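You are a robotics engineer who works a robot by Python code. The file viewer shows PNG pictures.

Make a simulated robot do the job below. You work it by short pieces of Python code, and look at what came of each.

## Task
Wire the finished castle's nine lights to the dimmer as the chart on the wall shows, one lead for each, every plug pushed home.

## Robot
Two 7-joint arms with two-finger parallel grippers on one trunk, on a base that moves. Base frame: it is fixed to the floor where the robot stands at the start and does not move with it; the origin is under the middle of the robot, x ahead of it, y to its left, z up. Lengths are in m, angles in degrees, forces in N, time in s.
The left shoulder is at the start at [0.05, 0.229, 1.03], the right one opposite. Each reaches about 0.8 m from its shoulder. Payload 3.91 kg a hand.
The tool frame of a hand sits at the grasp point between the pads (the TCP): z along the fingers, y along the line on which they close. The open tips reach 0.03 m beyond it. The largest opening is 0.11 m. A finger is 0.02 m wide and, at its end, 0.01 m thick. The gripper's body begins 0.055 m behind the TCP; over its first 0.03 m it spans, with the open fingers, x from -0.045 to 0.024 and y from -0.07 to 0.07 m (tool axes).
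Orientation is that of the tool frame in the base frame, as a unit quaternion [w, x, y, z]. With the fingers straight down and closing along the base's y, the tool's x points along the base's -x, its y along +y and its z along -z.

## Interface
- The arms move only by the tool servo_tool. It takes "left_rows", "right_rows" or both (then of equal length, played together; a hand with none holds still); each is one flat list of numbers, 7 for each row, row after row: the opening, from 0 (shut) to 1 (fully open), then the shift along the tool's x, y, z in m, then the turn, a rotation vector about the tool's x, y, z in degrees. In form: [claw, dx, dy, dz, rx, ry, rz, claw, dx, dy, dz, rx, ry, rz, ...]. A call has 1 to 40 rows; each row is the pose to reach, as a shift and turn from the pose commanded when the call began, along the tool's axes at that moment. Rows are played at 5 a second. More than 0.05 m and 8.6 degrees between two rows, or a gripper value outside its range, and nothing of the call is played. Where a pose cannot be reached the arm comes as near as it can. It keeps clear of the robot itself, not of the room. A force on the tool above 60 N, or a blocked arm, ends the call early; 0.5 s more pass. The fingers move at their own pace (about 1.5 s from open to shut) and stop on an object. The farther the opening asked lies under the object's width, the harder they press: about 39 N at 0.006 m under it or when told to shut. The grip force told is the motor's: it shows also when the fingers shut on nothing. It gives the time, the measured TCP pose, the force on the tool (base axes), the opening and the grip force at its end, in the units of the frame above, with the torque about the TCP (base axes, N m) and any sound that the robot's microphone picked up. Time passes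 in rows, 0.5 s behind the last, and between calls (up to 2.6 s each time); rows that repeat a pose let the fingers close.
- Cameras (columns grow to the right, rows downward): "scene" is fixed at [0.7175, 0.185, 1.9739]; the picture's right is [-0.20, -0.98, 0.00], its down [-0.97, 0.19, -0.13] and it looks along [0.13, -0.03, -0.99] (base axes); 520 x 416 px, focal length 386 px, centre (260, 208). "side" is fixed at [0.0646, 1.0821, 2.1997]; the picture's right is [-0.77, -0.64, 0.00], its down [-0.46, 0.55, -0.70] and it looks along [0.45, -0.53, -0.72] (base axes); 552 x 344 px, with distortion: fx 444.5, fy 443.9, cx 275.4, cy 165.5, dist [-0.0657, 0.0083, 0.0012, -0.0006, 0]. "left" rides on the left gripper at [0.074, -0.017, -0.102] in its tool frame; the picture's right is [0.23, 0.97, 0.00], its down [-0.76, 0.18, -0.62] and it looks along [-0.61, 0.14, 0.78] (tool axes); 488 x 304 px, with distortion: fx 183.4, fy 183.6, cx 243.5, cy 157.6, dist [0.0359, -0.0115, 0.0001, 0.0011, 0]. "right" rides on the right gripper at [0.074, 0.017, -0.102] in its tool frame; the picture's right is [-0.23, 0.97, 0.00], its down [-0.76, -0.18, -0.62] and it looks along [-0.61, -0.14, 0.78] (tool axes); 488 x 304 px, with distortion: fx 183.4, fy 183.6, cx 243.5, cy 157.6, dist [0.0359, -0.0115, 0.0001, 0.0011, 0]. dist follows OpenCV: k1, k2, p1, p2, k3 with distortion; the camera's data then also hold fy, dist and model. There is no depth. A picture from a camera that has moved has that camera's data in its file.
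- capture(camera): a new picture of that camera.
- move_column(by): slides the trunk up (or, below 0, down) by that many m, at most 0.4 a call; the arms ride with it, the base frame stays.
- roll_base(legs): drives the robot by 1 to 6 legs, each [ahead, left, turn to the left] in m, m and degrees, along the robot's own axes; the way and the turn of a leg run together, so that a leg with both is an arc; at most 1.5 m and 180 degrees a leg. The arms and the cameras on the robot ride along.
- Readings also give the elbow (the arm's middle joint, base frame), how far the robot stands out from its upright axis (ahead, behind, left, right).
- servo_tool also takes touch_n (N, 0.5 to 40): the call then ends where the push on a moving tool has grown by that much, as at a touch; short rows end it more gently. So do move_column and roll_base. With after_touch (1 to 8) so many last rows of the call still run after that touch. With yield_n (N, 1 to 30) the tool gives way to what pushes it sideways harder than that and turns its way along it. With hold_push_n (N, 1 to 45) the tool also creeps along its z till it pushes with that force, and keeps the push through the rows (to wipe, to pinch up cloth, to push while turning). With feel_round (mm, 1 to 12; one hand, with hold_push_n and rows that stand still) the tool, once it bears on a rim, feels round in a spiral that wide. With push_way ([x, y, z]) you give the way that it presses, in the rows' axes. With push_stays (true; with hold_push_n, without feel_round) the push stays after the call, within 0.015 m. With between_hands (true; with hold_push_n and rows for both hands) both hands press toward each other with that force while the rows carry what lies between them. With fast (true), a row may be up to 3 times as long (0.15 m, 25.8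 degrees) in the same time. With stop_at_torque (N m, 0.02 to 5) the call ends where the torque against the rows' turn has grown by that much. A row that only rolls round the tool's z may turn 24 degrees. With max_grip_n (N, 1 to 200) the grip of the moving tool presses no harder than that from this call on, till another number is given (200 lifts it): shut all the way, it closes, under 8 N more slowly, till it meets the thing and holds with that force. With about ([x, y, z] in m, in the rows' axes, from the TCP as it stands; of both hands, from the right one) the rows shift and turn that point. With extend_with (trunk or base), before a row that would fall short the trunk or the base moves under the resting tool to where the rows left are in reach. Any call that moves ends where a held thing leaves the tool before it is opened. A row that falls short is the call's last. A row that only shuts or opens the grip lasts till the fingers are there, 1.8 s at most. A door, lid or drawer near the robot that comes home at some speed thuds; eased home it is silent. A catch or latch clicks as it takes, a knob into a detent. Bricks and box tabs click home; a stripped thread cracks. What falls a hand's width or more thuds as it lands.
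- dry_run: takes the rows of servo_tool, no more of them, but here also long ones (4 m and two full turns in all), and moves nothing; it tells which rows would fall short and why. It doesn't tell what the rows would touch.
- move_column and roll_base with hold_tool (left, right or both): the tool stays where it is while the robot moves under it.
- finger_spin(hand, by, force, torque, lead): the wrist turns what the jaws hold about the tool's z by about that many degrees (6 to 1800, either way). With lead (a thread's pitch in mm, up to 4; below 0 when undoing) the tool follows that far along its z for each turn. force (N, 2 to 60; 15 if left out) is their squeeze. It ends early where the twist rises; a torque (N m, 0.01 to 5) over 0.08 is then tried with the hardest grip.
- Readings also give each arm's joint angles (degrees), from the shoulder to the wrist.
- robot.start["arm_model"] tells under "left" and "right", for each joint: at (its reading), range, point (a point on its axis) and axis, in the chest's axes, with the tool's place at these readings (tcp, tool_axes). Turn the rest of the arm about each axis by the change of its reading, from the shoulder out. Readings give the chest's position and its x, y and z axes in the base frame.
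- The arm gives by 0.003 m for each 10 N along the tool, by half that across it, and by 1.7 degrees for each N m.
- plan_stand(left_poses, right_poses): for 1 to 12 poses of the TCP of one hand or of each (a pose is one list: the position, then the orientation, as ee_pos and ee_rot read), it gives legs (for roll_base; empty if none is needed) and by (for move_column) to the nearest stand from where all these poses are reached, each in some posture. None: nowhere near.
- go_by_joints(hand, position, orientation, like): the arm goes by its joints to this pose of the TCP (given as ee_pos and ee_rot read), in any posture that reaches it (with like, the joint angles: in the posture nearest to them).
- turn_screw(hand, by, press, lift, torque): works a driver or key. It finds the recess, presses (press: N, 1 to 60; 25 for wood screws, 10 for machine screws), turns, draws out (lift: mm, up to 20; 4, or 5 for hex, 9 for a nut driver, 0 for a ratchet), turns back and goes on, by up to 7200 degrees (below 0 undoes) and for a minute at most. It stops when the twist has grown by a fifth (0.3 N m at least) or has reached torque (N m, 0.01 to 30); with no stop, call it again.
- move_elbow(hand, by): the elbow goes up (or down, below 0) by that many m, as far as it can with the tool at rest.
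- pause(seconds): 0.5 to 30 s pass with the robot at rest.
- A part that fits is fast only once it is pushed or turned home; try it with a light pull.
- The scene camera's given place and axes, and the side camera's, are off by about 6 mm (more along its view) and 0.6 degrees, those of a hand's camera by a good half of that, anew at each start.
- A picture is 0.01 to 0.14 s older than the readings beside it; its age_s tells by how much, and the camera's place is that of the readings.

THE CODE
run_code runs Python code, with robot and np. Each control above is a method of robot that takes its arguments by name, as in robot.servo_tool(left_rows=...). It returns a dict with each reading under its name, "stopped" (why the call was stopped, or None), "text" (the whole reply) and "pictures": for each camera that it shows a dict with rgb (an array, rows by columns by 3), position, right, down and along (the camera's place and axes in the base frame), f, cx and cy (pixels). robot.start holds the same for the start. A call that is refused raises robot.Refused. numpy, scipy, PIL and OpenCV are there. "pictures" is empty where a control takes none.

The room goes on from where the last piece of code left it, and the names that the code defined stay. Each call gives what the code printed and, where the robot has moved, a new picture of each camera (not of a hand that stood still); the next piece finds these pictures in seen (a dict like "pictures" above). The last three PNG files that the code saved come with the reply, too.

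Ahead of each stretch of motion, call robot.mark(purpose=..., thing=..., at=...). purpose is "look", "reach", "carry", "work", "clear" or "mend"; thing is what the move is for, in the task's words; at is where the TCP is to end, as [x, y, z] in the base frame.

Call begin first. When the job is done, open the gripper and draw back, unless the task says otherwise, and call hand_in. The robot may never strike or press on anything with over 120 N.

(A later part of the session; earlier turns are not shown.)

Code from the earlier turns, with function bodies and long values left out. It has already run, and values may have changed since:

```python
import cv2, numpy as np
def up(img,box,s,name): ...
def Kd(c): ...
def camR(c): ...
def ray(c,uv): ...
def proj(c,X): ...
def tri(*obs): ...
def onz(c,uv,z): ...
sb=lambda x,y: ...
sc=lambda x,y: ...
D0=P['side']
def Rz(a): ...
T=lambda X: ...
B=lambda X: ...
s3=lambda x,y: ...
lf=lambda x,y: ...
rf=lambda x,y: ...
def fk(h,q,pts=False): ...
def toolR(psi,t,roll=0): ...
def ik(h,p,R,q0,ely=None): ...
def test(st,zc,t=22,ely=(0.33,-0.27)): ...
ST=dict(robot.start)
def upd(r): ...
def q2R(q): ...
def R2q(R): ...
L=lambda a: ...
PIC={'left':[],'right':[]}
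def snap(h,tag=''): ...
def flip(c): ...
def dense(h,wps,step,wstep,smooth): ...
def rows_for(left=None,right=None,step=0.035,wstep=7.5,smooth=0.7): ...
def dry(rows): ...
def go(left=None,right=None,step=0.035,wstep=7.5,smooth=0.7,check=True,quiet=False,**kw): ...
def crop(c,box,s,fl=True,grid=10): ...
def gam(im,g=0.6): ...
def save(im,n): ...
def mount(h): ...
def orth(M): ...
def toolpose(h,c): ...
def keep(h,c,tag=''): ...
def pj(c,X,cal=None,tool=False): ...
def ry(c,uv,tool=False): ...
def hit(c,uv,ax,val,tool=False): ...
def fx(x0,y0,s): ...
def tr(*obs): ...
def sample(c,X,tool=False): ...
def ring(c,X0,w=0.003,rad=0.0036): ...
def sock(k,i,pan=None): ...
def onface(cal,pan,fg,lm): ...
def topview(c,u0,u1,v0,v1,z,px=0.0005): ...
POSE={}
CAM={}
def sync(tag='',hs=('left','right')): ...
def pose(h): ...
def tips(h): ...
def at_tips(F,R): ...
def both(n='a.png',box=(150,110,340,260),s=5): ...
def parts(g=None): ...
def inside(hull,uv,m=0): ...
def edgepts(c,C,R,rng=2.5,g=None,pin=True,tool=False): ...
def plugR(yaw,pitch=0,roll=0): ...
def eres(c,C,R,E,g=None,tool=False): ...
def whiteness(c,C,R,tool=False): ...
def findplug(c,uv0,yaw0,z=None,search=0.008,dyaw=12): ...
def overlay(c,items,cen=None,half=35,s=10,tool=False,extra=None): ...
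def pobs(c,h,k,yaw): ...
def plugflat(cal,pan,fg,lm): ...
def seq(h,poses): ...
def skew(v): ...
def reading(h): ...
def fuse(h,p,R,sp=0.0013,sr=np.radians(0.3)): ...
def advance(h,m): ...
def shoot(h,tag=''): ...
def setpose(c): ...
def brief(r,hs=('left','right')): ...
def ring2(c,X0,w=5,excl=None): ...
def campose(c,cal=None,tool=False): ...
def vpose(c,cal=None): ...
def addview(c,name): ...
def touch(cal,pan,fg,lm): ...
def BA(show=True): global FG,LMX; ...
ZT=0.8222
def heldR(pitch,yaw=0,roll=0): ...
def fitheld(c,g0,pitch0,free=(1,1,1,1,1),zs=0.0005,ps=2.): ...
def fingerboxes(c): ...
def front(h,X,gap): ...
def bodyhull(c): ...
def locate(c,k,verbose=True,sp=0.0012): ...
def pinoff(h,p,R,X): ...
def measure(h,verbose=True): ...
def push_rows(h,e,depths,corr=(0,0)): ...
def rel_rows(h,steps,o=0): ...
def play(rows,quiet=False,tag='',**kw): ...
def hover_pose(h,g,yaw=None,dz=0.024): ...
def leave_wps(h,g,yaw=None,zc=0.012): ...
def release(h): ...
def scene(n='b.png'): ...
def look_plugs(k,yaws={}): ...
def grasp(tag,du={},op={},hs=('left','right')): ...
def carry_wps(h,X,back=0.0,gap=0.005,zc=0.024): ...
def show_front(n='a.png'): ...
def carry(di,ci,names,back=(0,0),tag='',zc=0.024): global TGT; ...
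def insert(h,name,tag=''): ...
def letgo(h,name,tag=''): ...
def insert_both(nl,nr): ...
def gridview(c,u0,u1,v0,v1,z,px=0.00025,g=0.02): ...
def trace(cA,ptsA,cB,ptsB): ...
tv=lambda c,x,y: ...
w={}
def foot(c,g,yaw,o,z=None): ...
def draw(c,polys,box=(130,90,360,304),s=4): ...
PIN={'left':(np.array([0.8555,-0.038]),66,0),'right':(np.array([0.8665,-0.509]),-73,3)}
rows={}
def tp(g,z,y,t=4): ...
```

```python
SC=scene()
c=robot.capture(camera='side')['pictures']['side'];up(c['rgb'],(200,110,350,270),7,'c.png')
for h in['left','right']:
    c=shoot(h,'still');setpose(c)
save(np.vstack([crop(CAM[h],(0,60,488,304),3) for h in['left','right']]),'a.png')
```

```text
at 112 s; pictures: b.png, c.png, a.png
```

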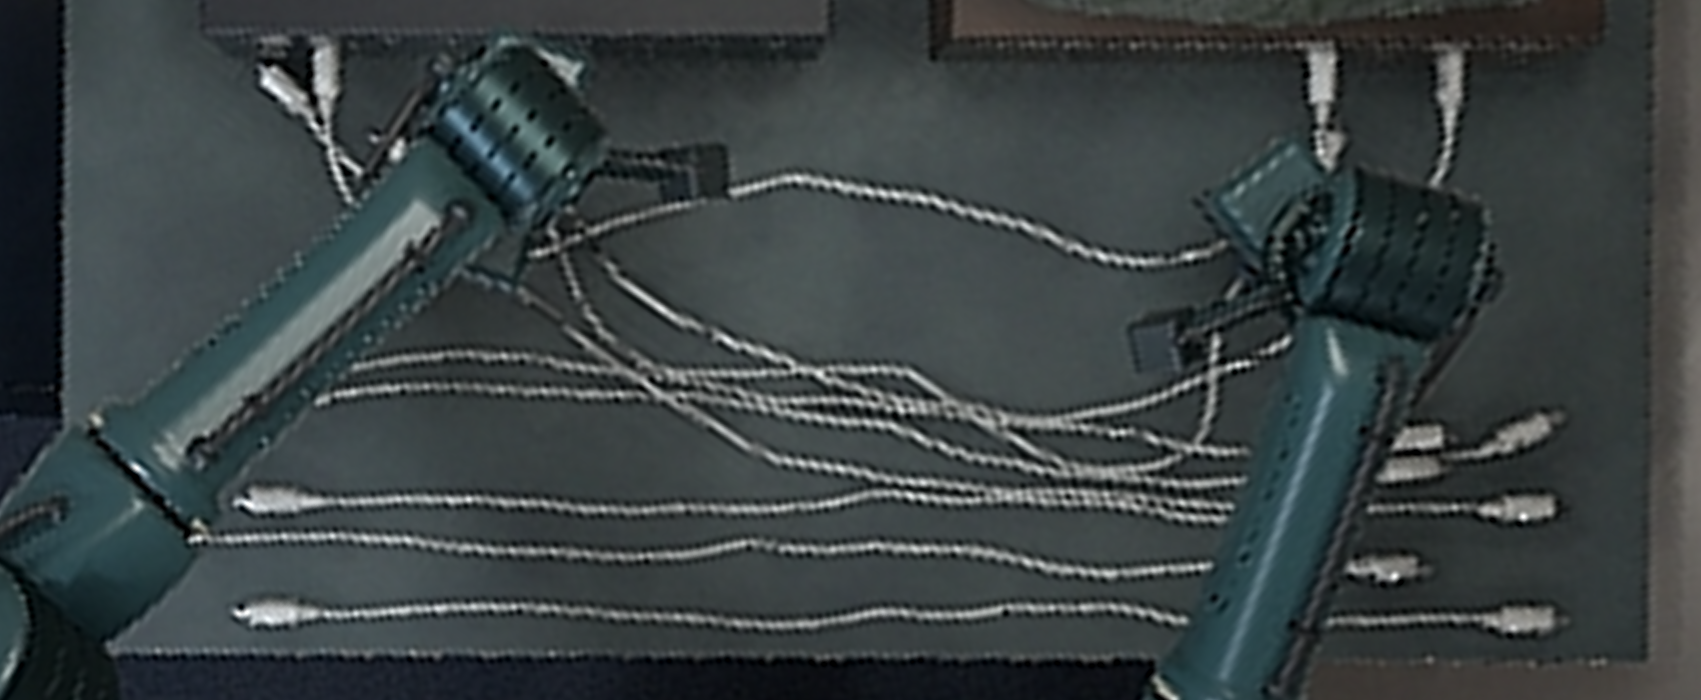

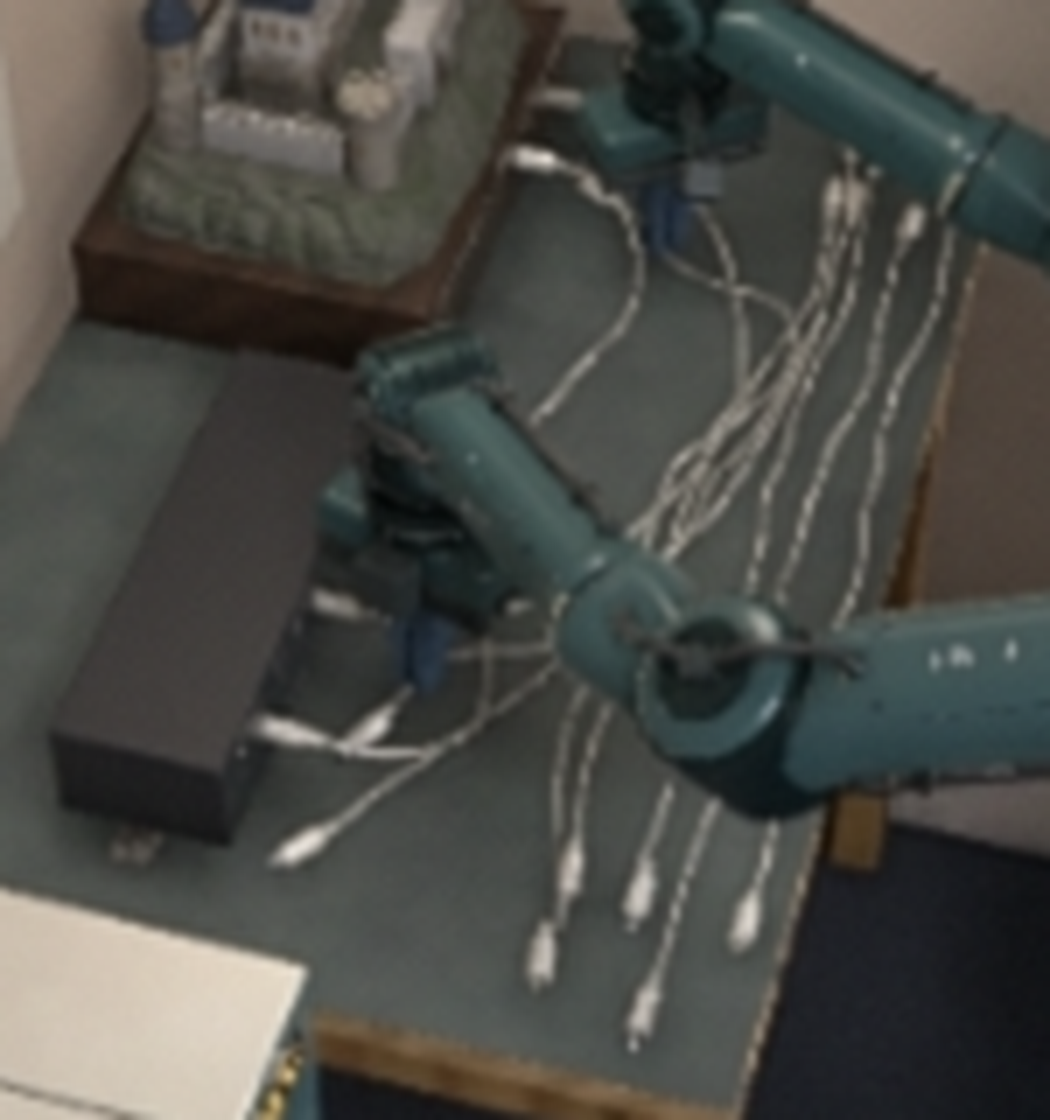

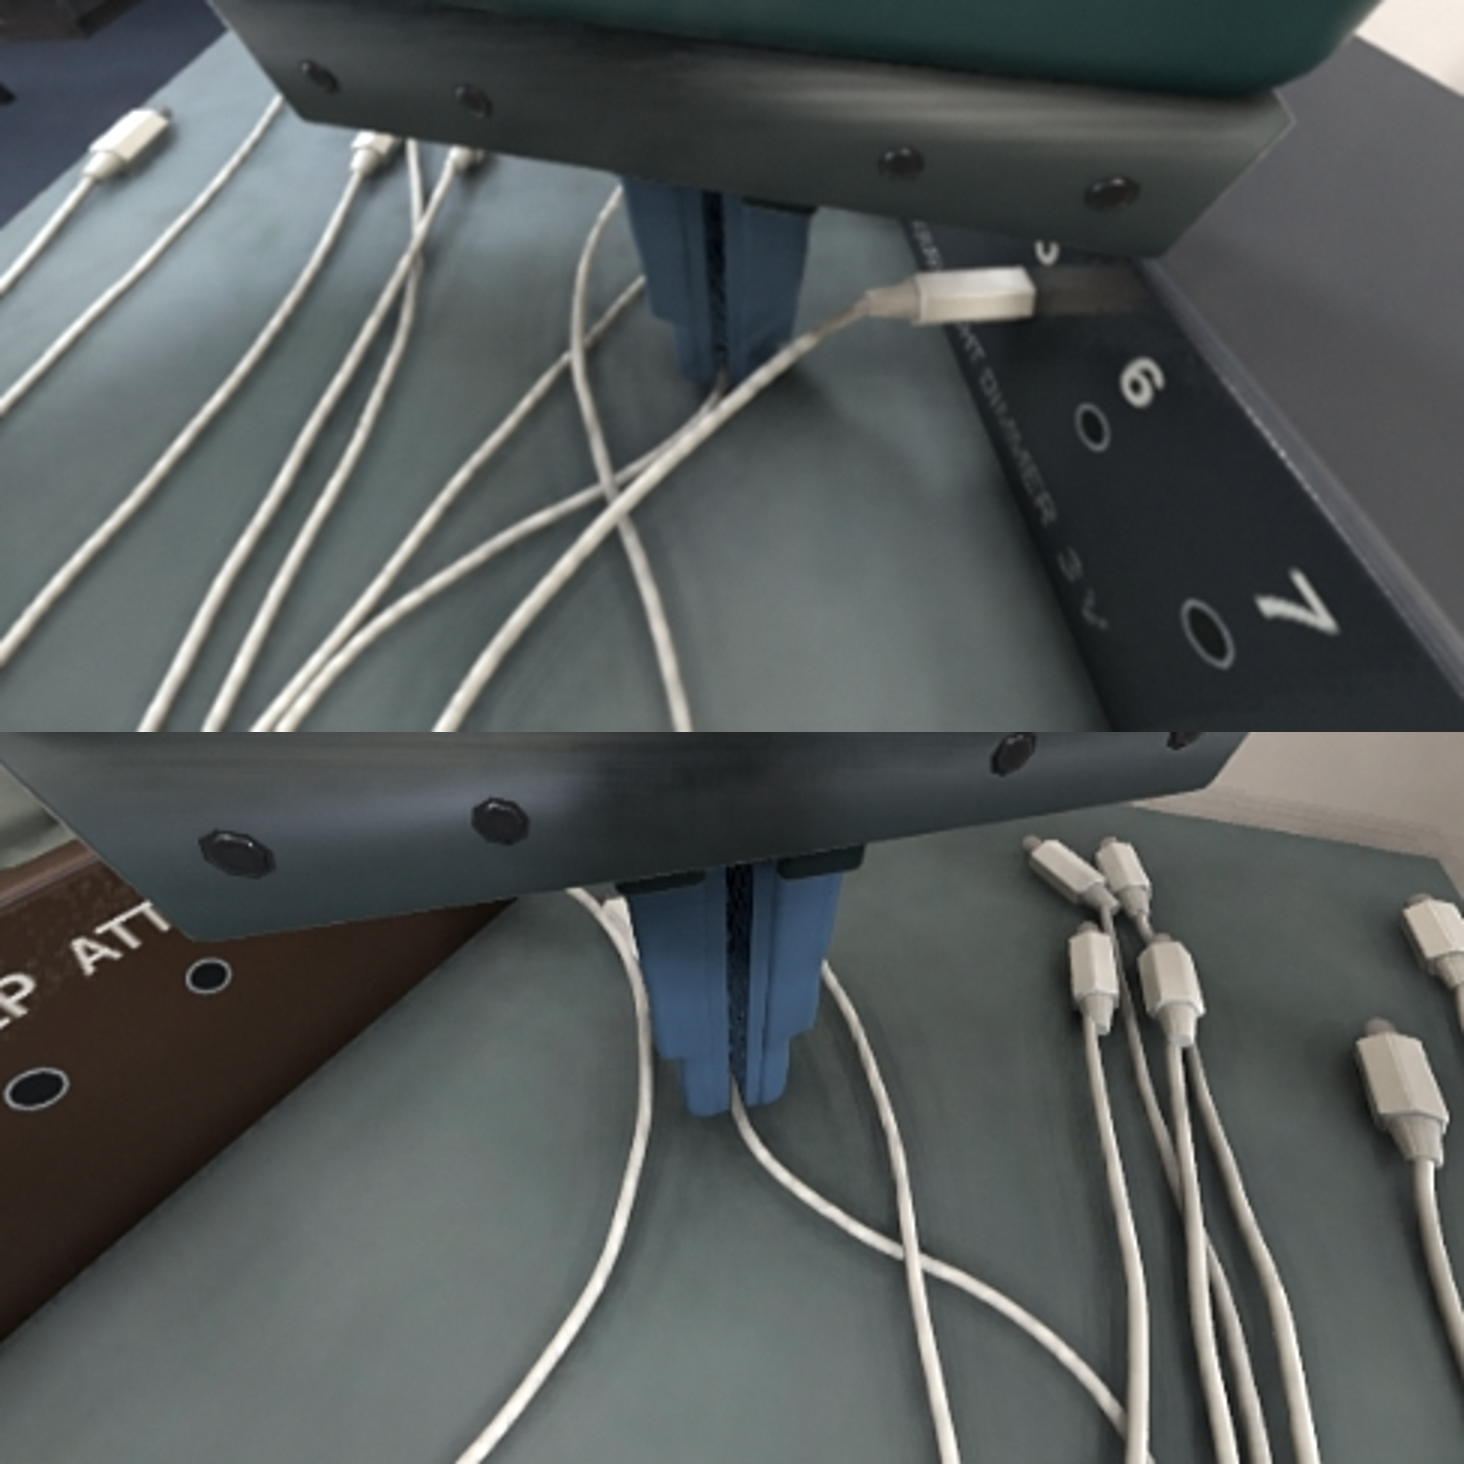

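```python
for h,g,y in[('left',(0.876,0.012),60),('right',(0.8998,-0.5663),-60)]:
    for c in PIC[h]:
        if c['tag'] in('pinchdown','pinchhover') and h=='left':
            C,yy,q=findplug(c,g,np.radians(y));print(c['tag'],C,np.degrees(yy),q,np.linalg.norm(C[:2]-PIN[h][0]))
print('side',hit(D0,(200+375/7-.5,110+727/7-.5),2,0.8274),hit(D0,(200+408/7-.5,110+688/7-.5),2,0.826))
save(np.hstack([gridview(SC,0.78,0.93,-0.11,0.06,ZT+0.005),gridview(SC,0.78,0.93,-0.57,-0.40,ZT+0.005)]),'a.png')
save(np.hstack([gridview(D0|{'rgb':robot.capture(camera='side')['pictures']['side']['rgb']},0.78,0.93,-0.11,0.06,ZT+0.005),gridview(CAM['right'],0.78,0.93,-0.57,-0.40,ZT+0.005)]),'b.png')
```

```text
pinchhover [0.8768 0.0081 0.8274] 52.53815182852233 (5, 0.02, np.float64(0.0)) 0.05080215582791604
pinchdown [0.8689 0.0026 0.8274] 60.46260698081098 (22, 0.25, np.float64(-0.06)) 0.042781204694843054
side [ 0.8721 -0.0381  0.8274] [ 0.8632 -0.0706  0.826 ]
at 115 s; pictures: a.png, b.png
```

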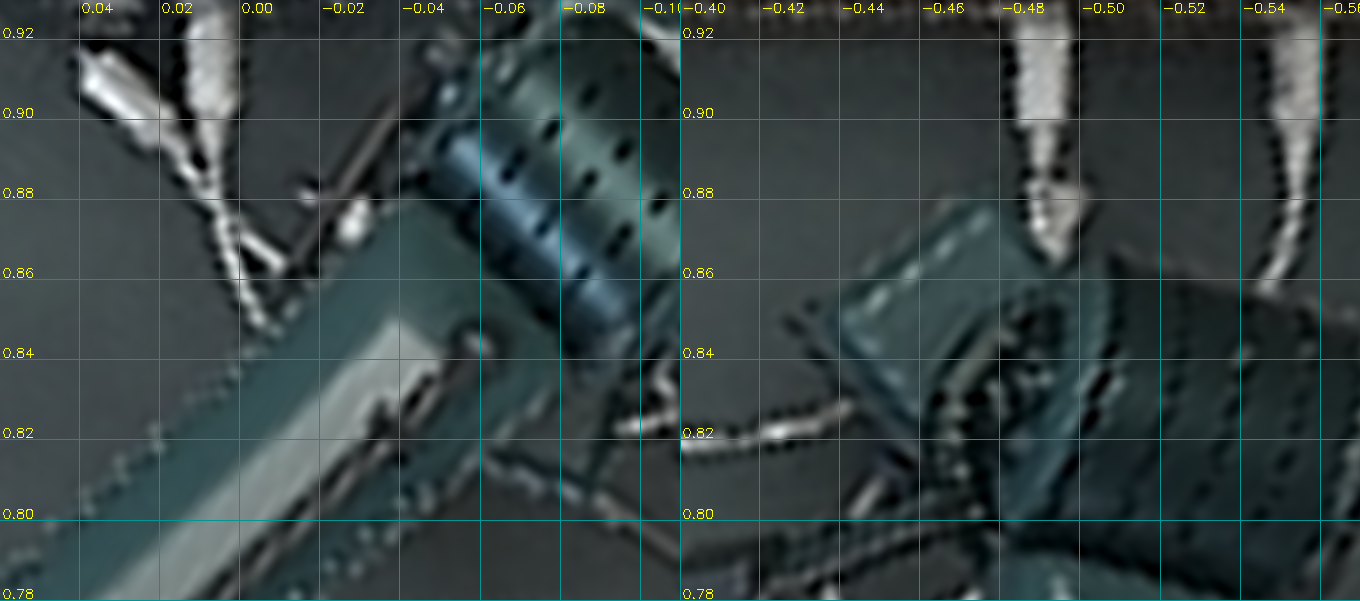

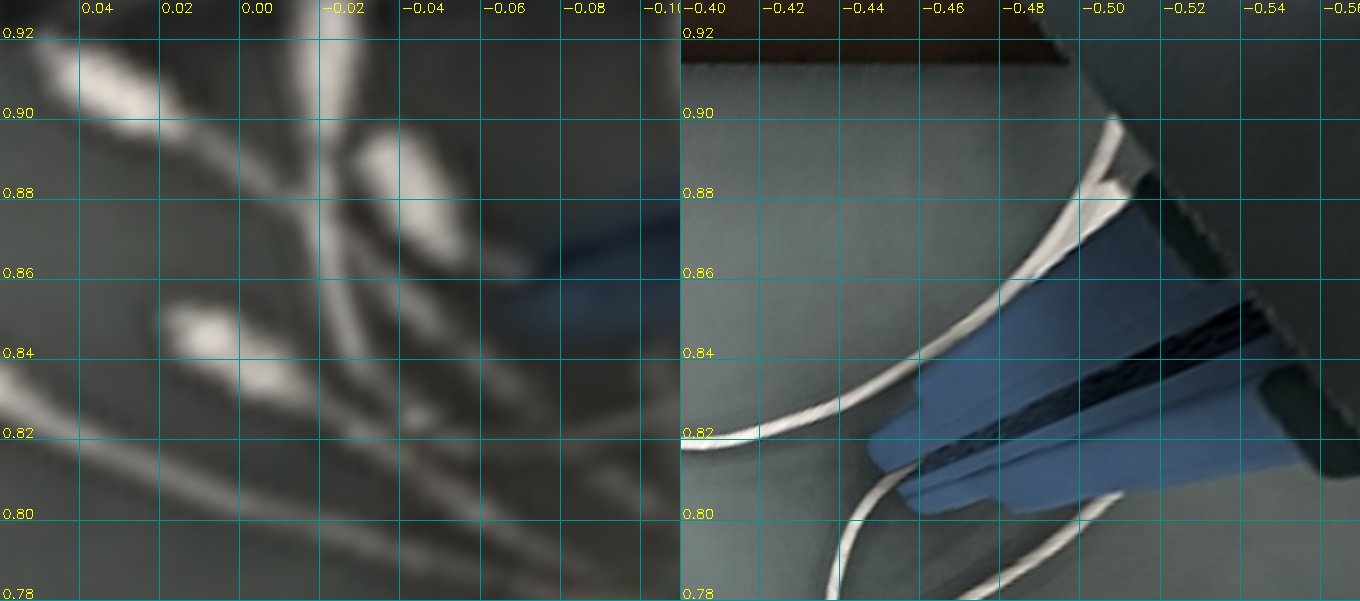

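```python
def P3(g,z,y,o,t=6): R=toolR(y,t);return (at_tips([g[0],g[1],z],R),R,o)
dl=np.array([np.cos(np.radians(42)),np.sin(np.radians(42))]);dr=np.array([np.cos(np.radians(-54)),np.sin(np.radians(-54))])
a=np.array([0.850,-0.071]);b=np.array([0.816,-0.460])
Lr=[P3((0.8565,-0.077),0.824,66,0,4.5),P3((0.854,-0.075),0.8225,58,0,5),P3((0.852,-0.073),0.822,50,0),P3(a,0.8218,43,0),P3(a,0.8218,42,0.008),P3(a+dl*0.005,0.8218,42,0.008),P3(a+dl*0.009,0.8218,42,0.02),P3(a+dl*0.013,0.8218,42,0.028),P3(a+dl*0.02,0.8218,42,0.028),P3(a+dl*0.028,0.8218,42,0.028,7),P3(a+dl*0.034,0.8218,42,0.028,7),P3(a+dl*0.037,0.8218,42,0.028,7)]
Rr_=[P3(b,0.8235,-53,0,5),P3(b,0.8217,-54,0.0075),P3(b+dr*0.006,0.8217,-54,0.0075),P3(b+dr*0.015,0.8217,-54,0.0075),P3(b+dr*0.024,0.8217,-54,0.0075),P3(b+dr*0.031,0.8217,-53,0.0075),P3(b+dr*0.035,0.8217,-52,0.018),P3(b+dr*0.038,0.8217,-51,0.027),P3(b+dr*0.044,0.8217,-50,0.027),P3(b+dr*0.051+[0.001,0.001],0.8217,-49,0.027,7),P3(b+dr*0.056+[0.002,0.001],0.8217,-48,0.027,7),P3(b+dr*0.059+[0.002,0.002],0.8217,-48,0.027,7)]
robot.mark(purpose="mend",thing="plugs of the third lead",at=L(B(Lr[-1][0])))
r=play({'left':seq('left',Lr),'right':seq('right',Rr_)},tag='slide')
save(np.hstack([crop(CAM[h],(150,90,340,280),5) for h in['left','right']]),'a.png')
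def scene_seen(n='b.png'):
    c=dict(seen['scene']);c['h']='scene';save(topview(c,0.6,0.95,-0.68,0.17,ZT+0.004),n);return c
```

```text
t=118.5 stopped=None
 left tips=[ 0.8774 -0.0463  0.8219] rd-est=[-0.4 -0.7 -0.4] pic-est=[-1.  -0.2  1.8] drot=[-0.02  0.06  0.08] F=[-1.1 -0.2 -0.2] open=0.0279 grip=0.0 elbow=[0.64 0.13 1.11] q=[ 60.   7. -78.  52.  54. -78.  89.]
 right tips=[ 0.8527 -0.5057  0.8216] rd-est=[ 0.3 -0.2 -0. ] pic-est=[ 0.6  0.8 -0.9] drot=[-0.01  0.12  0.02] F=[-0.1 -0.3  0. ] open=0.0272 grip=0.2 elbow=[ 0.55 -0.4   1.01] q=[ 33.   9.  14.  64.  -4. -93.  30.]
at 120 s; pictures: scene, right, left, side, a.png
```

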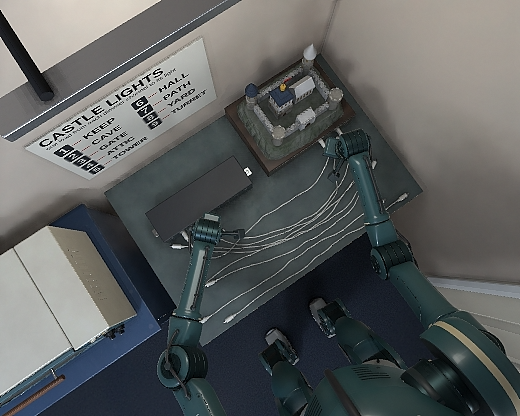

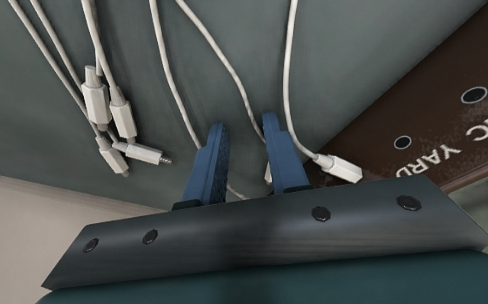

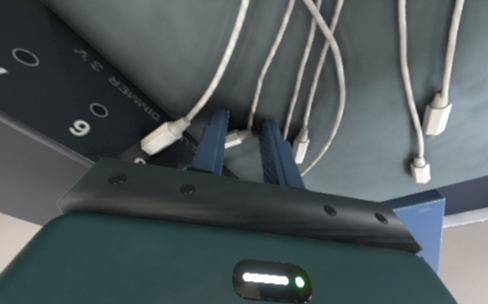

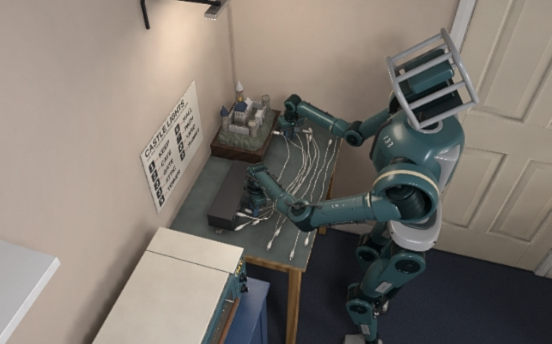

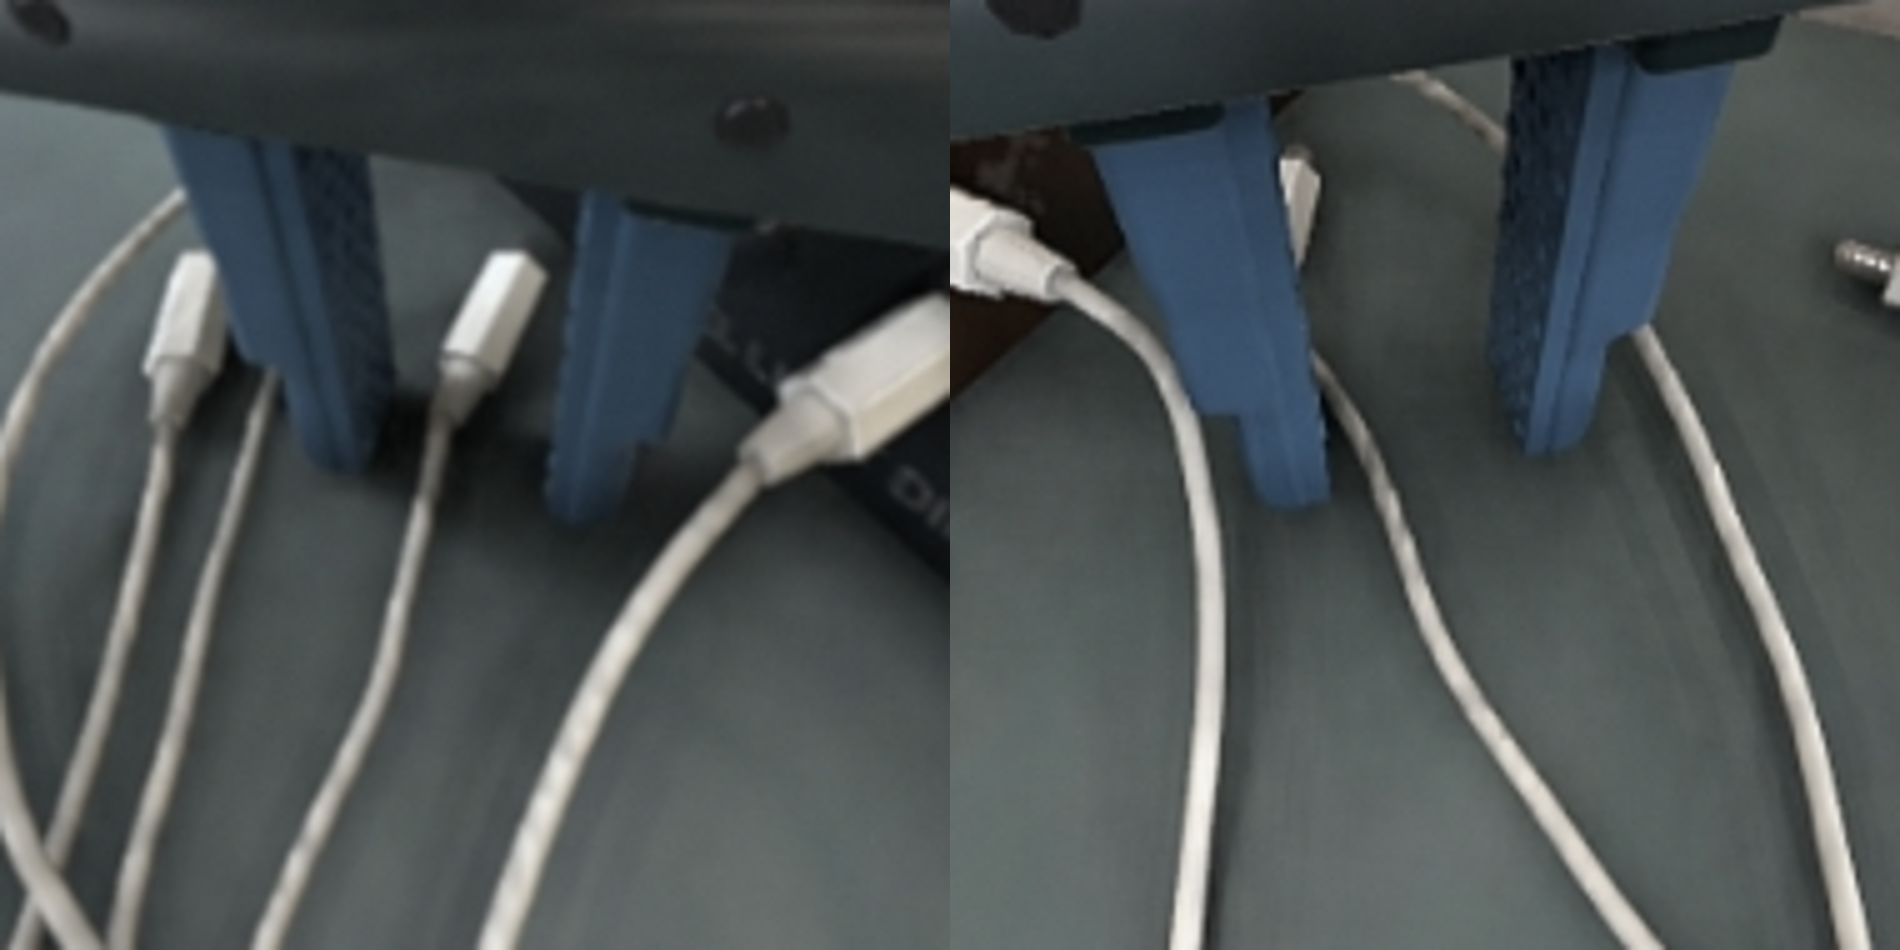

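```python
def from_seen(tag='seen'):
    for h in['left','right']:
        if h in seen:
            c=keep(h,seen[h],tag);c['pp'],c['Rp']=c['p'],c['R'];c['pr'],c['Rr']=reading(h);setpose(c);CAM[h]=c
from_seen();SC=scene_seen()
save(np.hstack([gridview(CAM['left'],0.78,0.93,-0.13,0.06,ZT+0.005),gridview(CAM['right'],0.70,0.93,-0.62,-0.41,ZT+0.005,px=0.00025*23/15)[:600]]) if False else np.hstack([gridview(CAM['left'],0.73,0.93,-0.13,0.06,ZT+0.005),gridview(CAM['right'],0.73,0.93,-0.62,-0.41,ZT+0.005)]),'a.png')
up(seen['side']['rgb'],(200,110,350,270),7,'c.png')
```

```text
at 120 s; pictures: b.png, a.png, c.png
```

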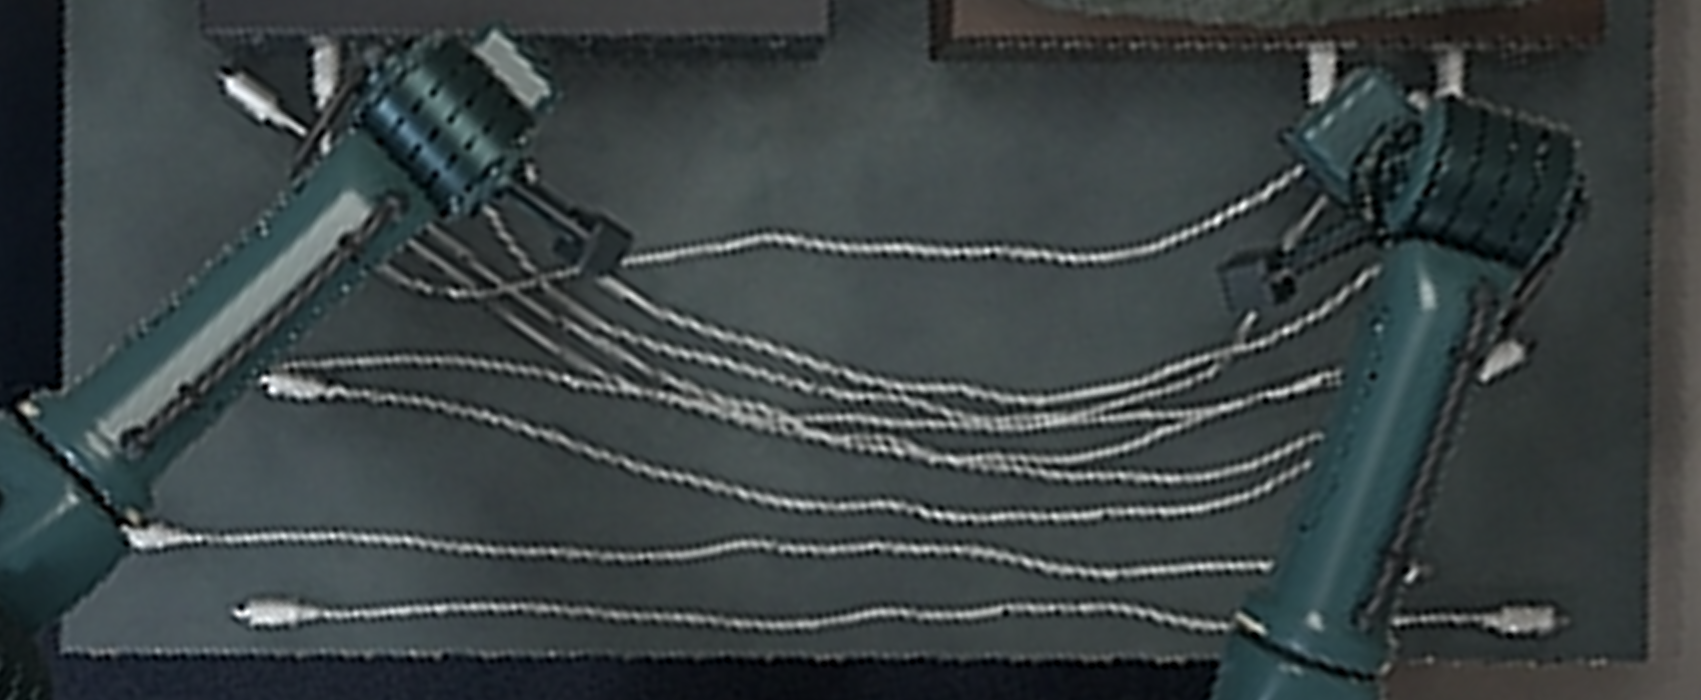

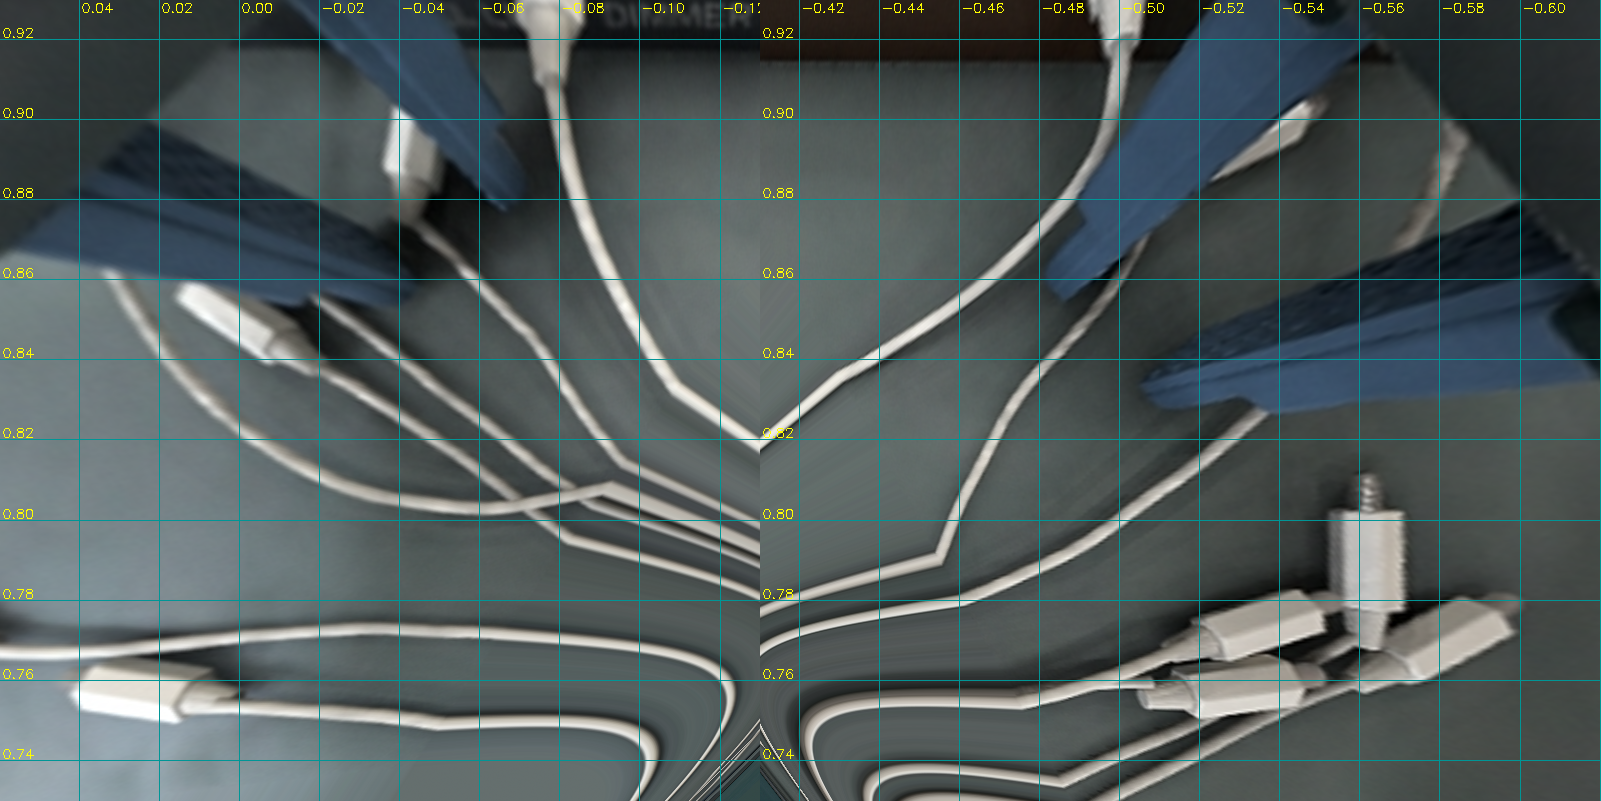

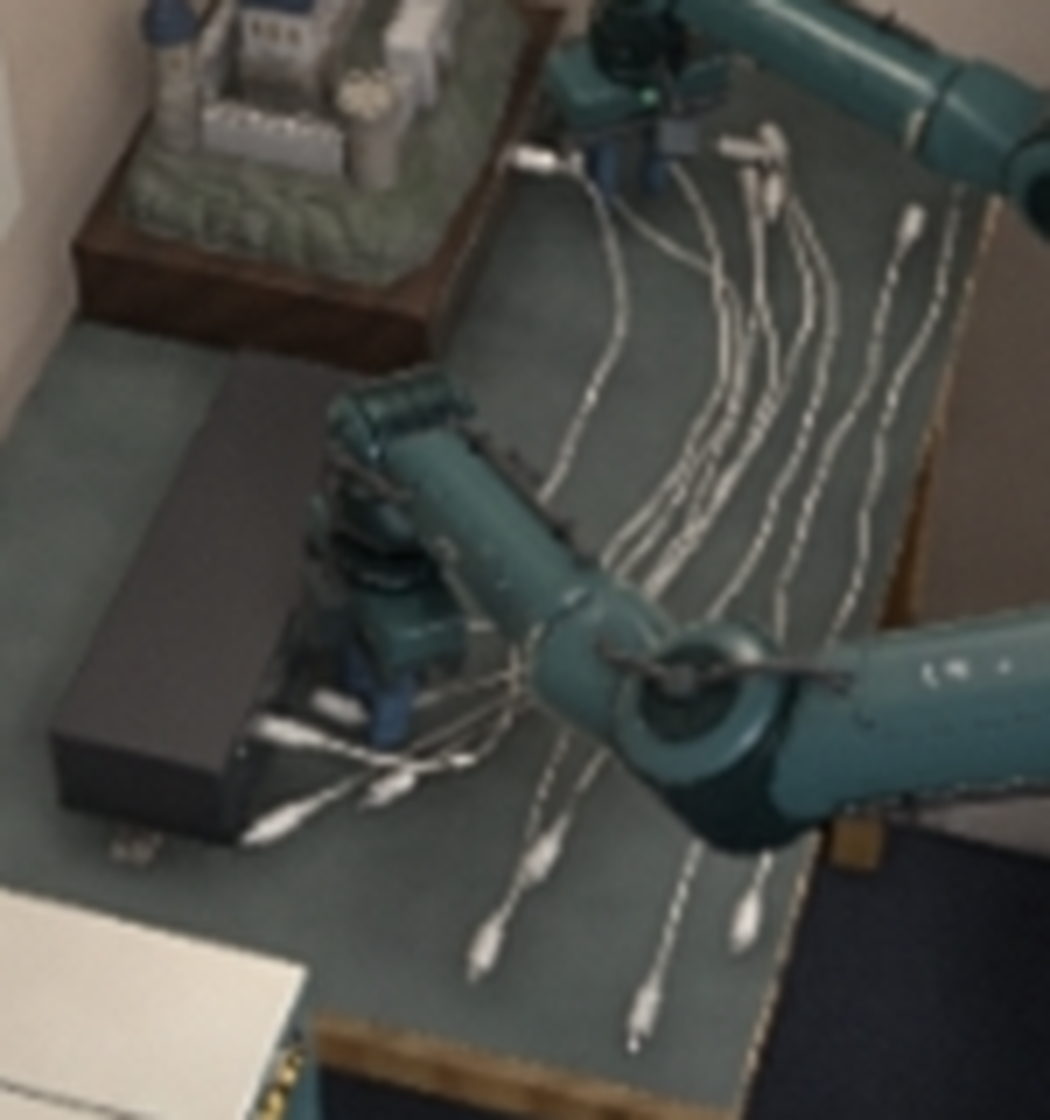

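```python
Lr=[P3((0.880,-0.0455),0.8218,35,0.028,7),P3((0.8825,-0.045),0.8218,27,0.028,7),P3((0.885,-0.0445),0.8218,19,0.028,7),P3((0.888,-0.044),0.8217,11,0.028,7),P3((0.8905,-0.043),0.8215,3,0.026,7),P3((0.8905,-0.043),0.8215,3,0.0,7)]
Rr_=[P3((0.856,-0.504),0.8214,-45,0.015,6),P3((0.858,-0.503),0.8212,-42,0.008,5)]+[P3((0.858,-0.503),0.8212,-42,0.0,5)]*4
robot.mark(purpose="mend",thing="plugs of the third lead",at=L(B(Lr[-1][0])))
r=play({'left':seq('left',Lr),'right':seq('right',Rr_)},tag='regrip',max_grip_n=14)
save(np.hstack([crop(CAM[h],(150,90,340,280),5) for h in['left','right']]),'a.png')
```

```text
t=124.0 stopped=None
 left tips=[ 0.8905 -0.043   0.8216] rd-est=[ 0.2  0.  -0.4] pic-est=[-0.1 -0.3  1.9] drot=[-0.05 -0.17  0.07] F=[-0.5  0.   1.3] open=0.0111 grip=14.0 elbow=[0.64 0.14 1.12] q=[ 62.  10. -81.  53.  60. -72.  49.]
 right tips=[ 0.8579 -0.5028  0.8211] rd-est=[-1.2  0.7 -0.8] pic-est=[-0.4  1.7 -0. ] drot=[-0.03  0.02  0.02] F=[-0.4 -0.   0.8] open=0.0008 grip=38.7 elbow=[ 0.56 -0.4   1.02] q=[ 35.  10.  13.  62.  -2. -93.  25.]
at 126 s; pictures: scene, right, left, side, a.png
```

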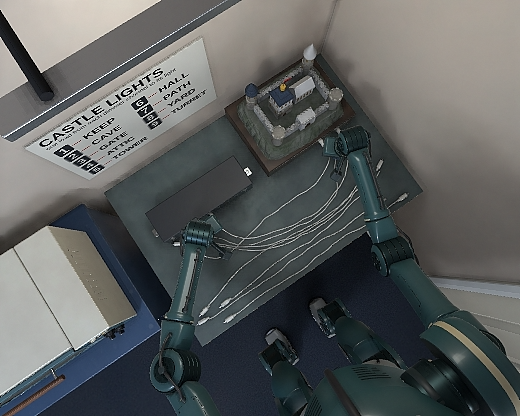

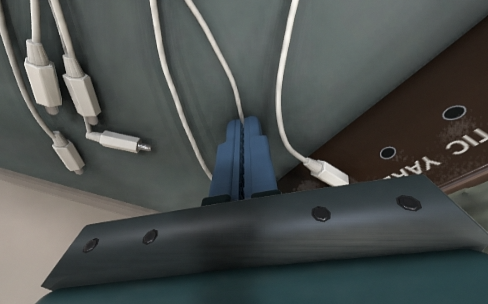

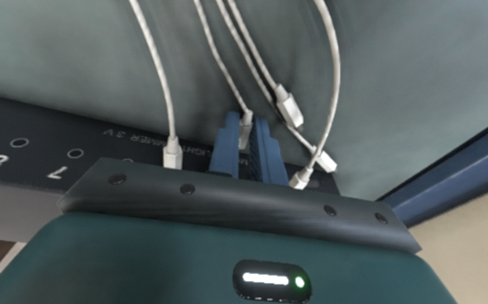

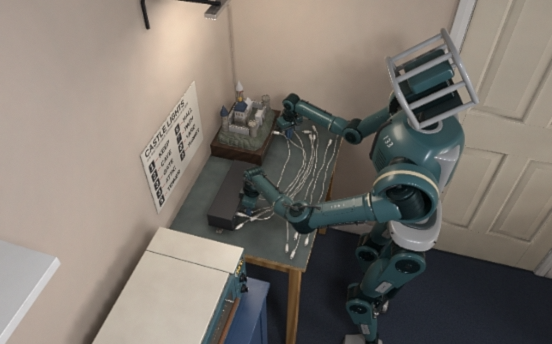

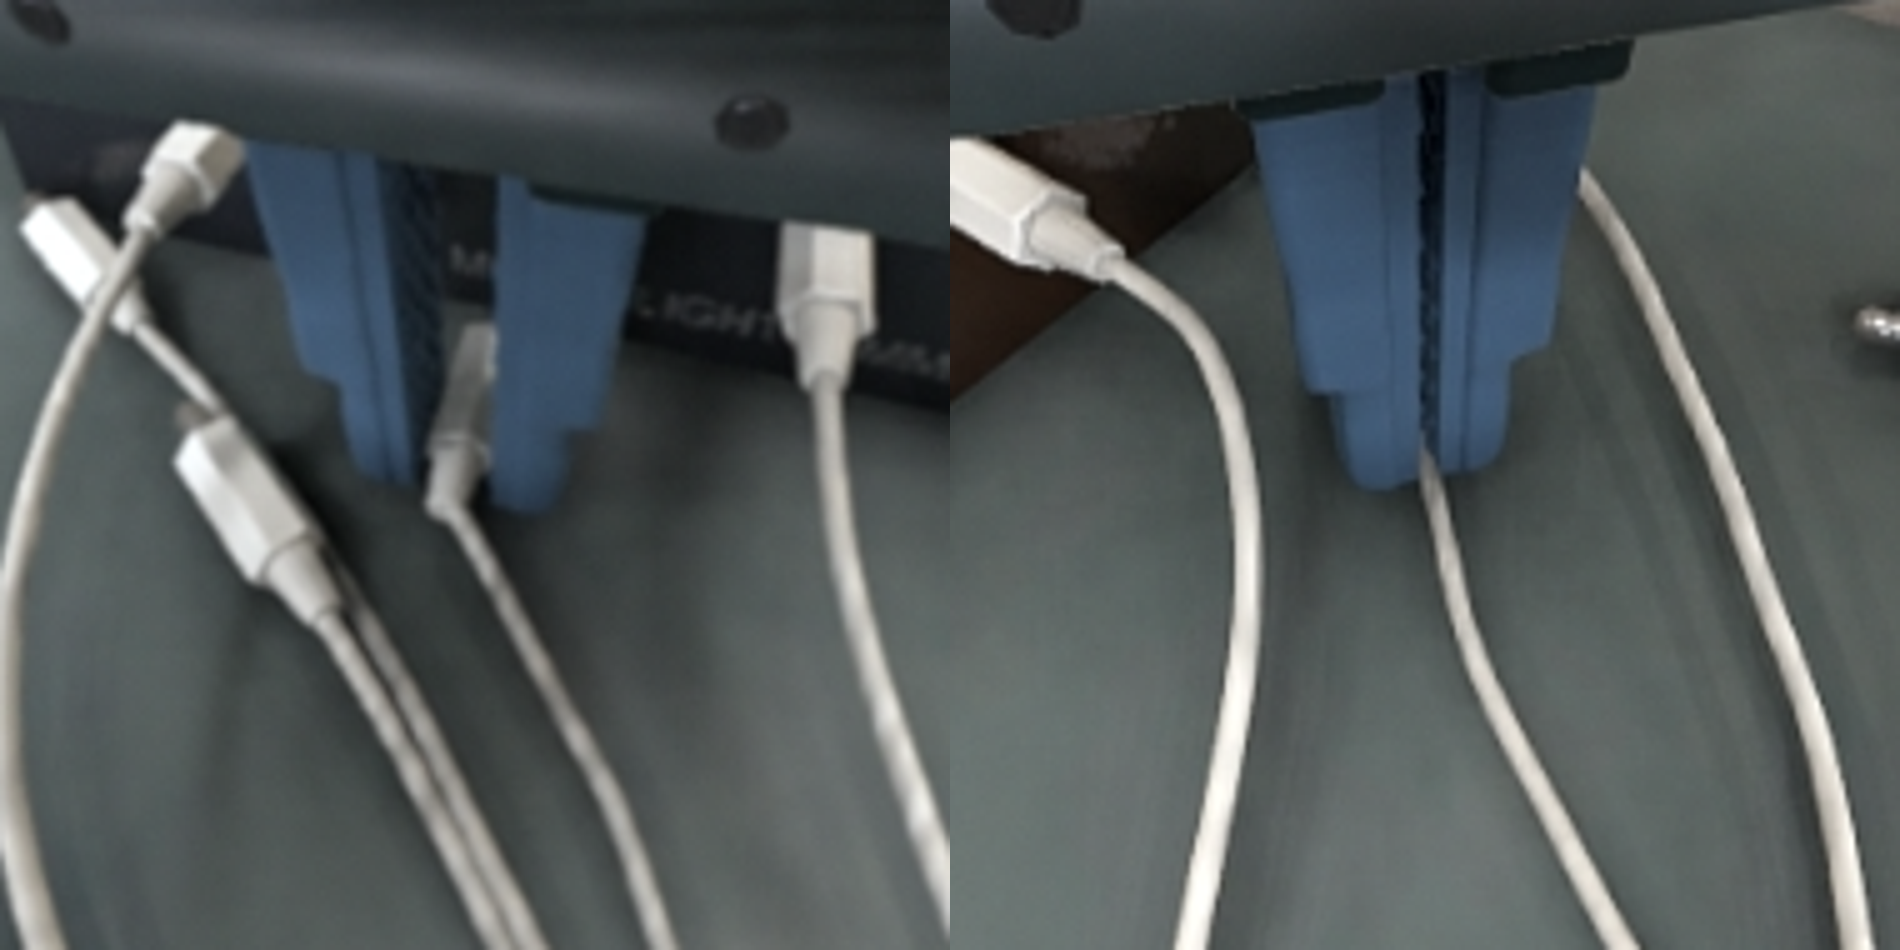

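```python
from_seen();SC=scene_seen()
save(np.hstack([gridview(CAM['left'],0.73,0.93,-0.13,0.06,ZT+0.005),gridview(CAM['right'],0.73,0.93,-0.62,-0.41,ZT+0.005)]),'a.png')
up(seen['side']['rgb'],(200,110,350,270),7,'c.png')
print(fitheld(CAM['left'],np.array([-0.007,0,0.025]),6.7,zs=0.0002))
```

```text
(array([ -0.0062,   0.    ,   0.025 ,   7.2367,   0.1535, -10.4022,  -0.5298]), 30, 0.21459862212925543)
at 126 s; pictures: b.png, a.png, c.png
```

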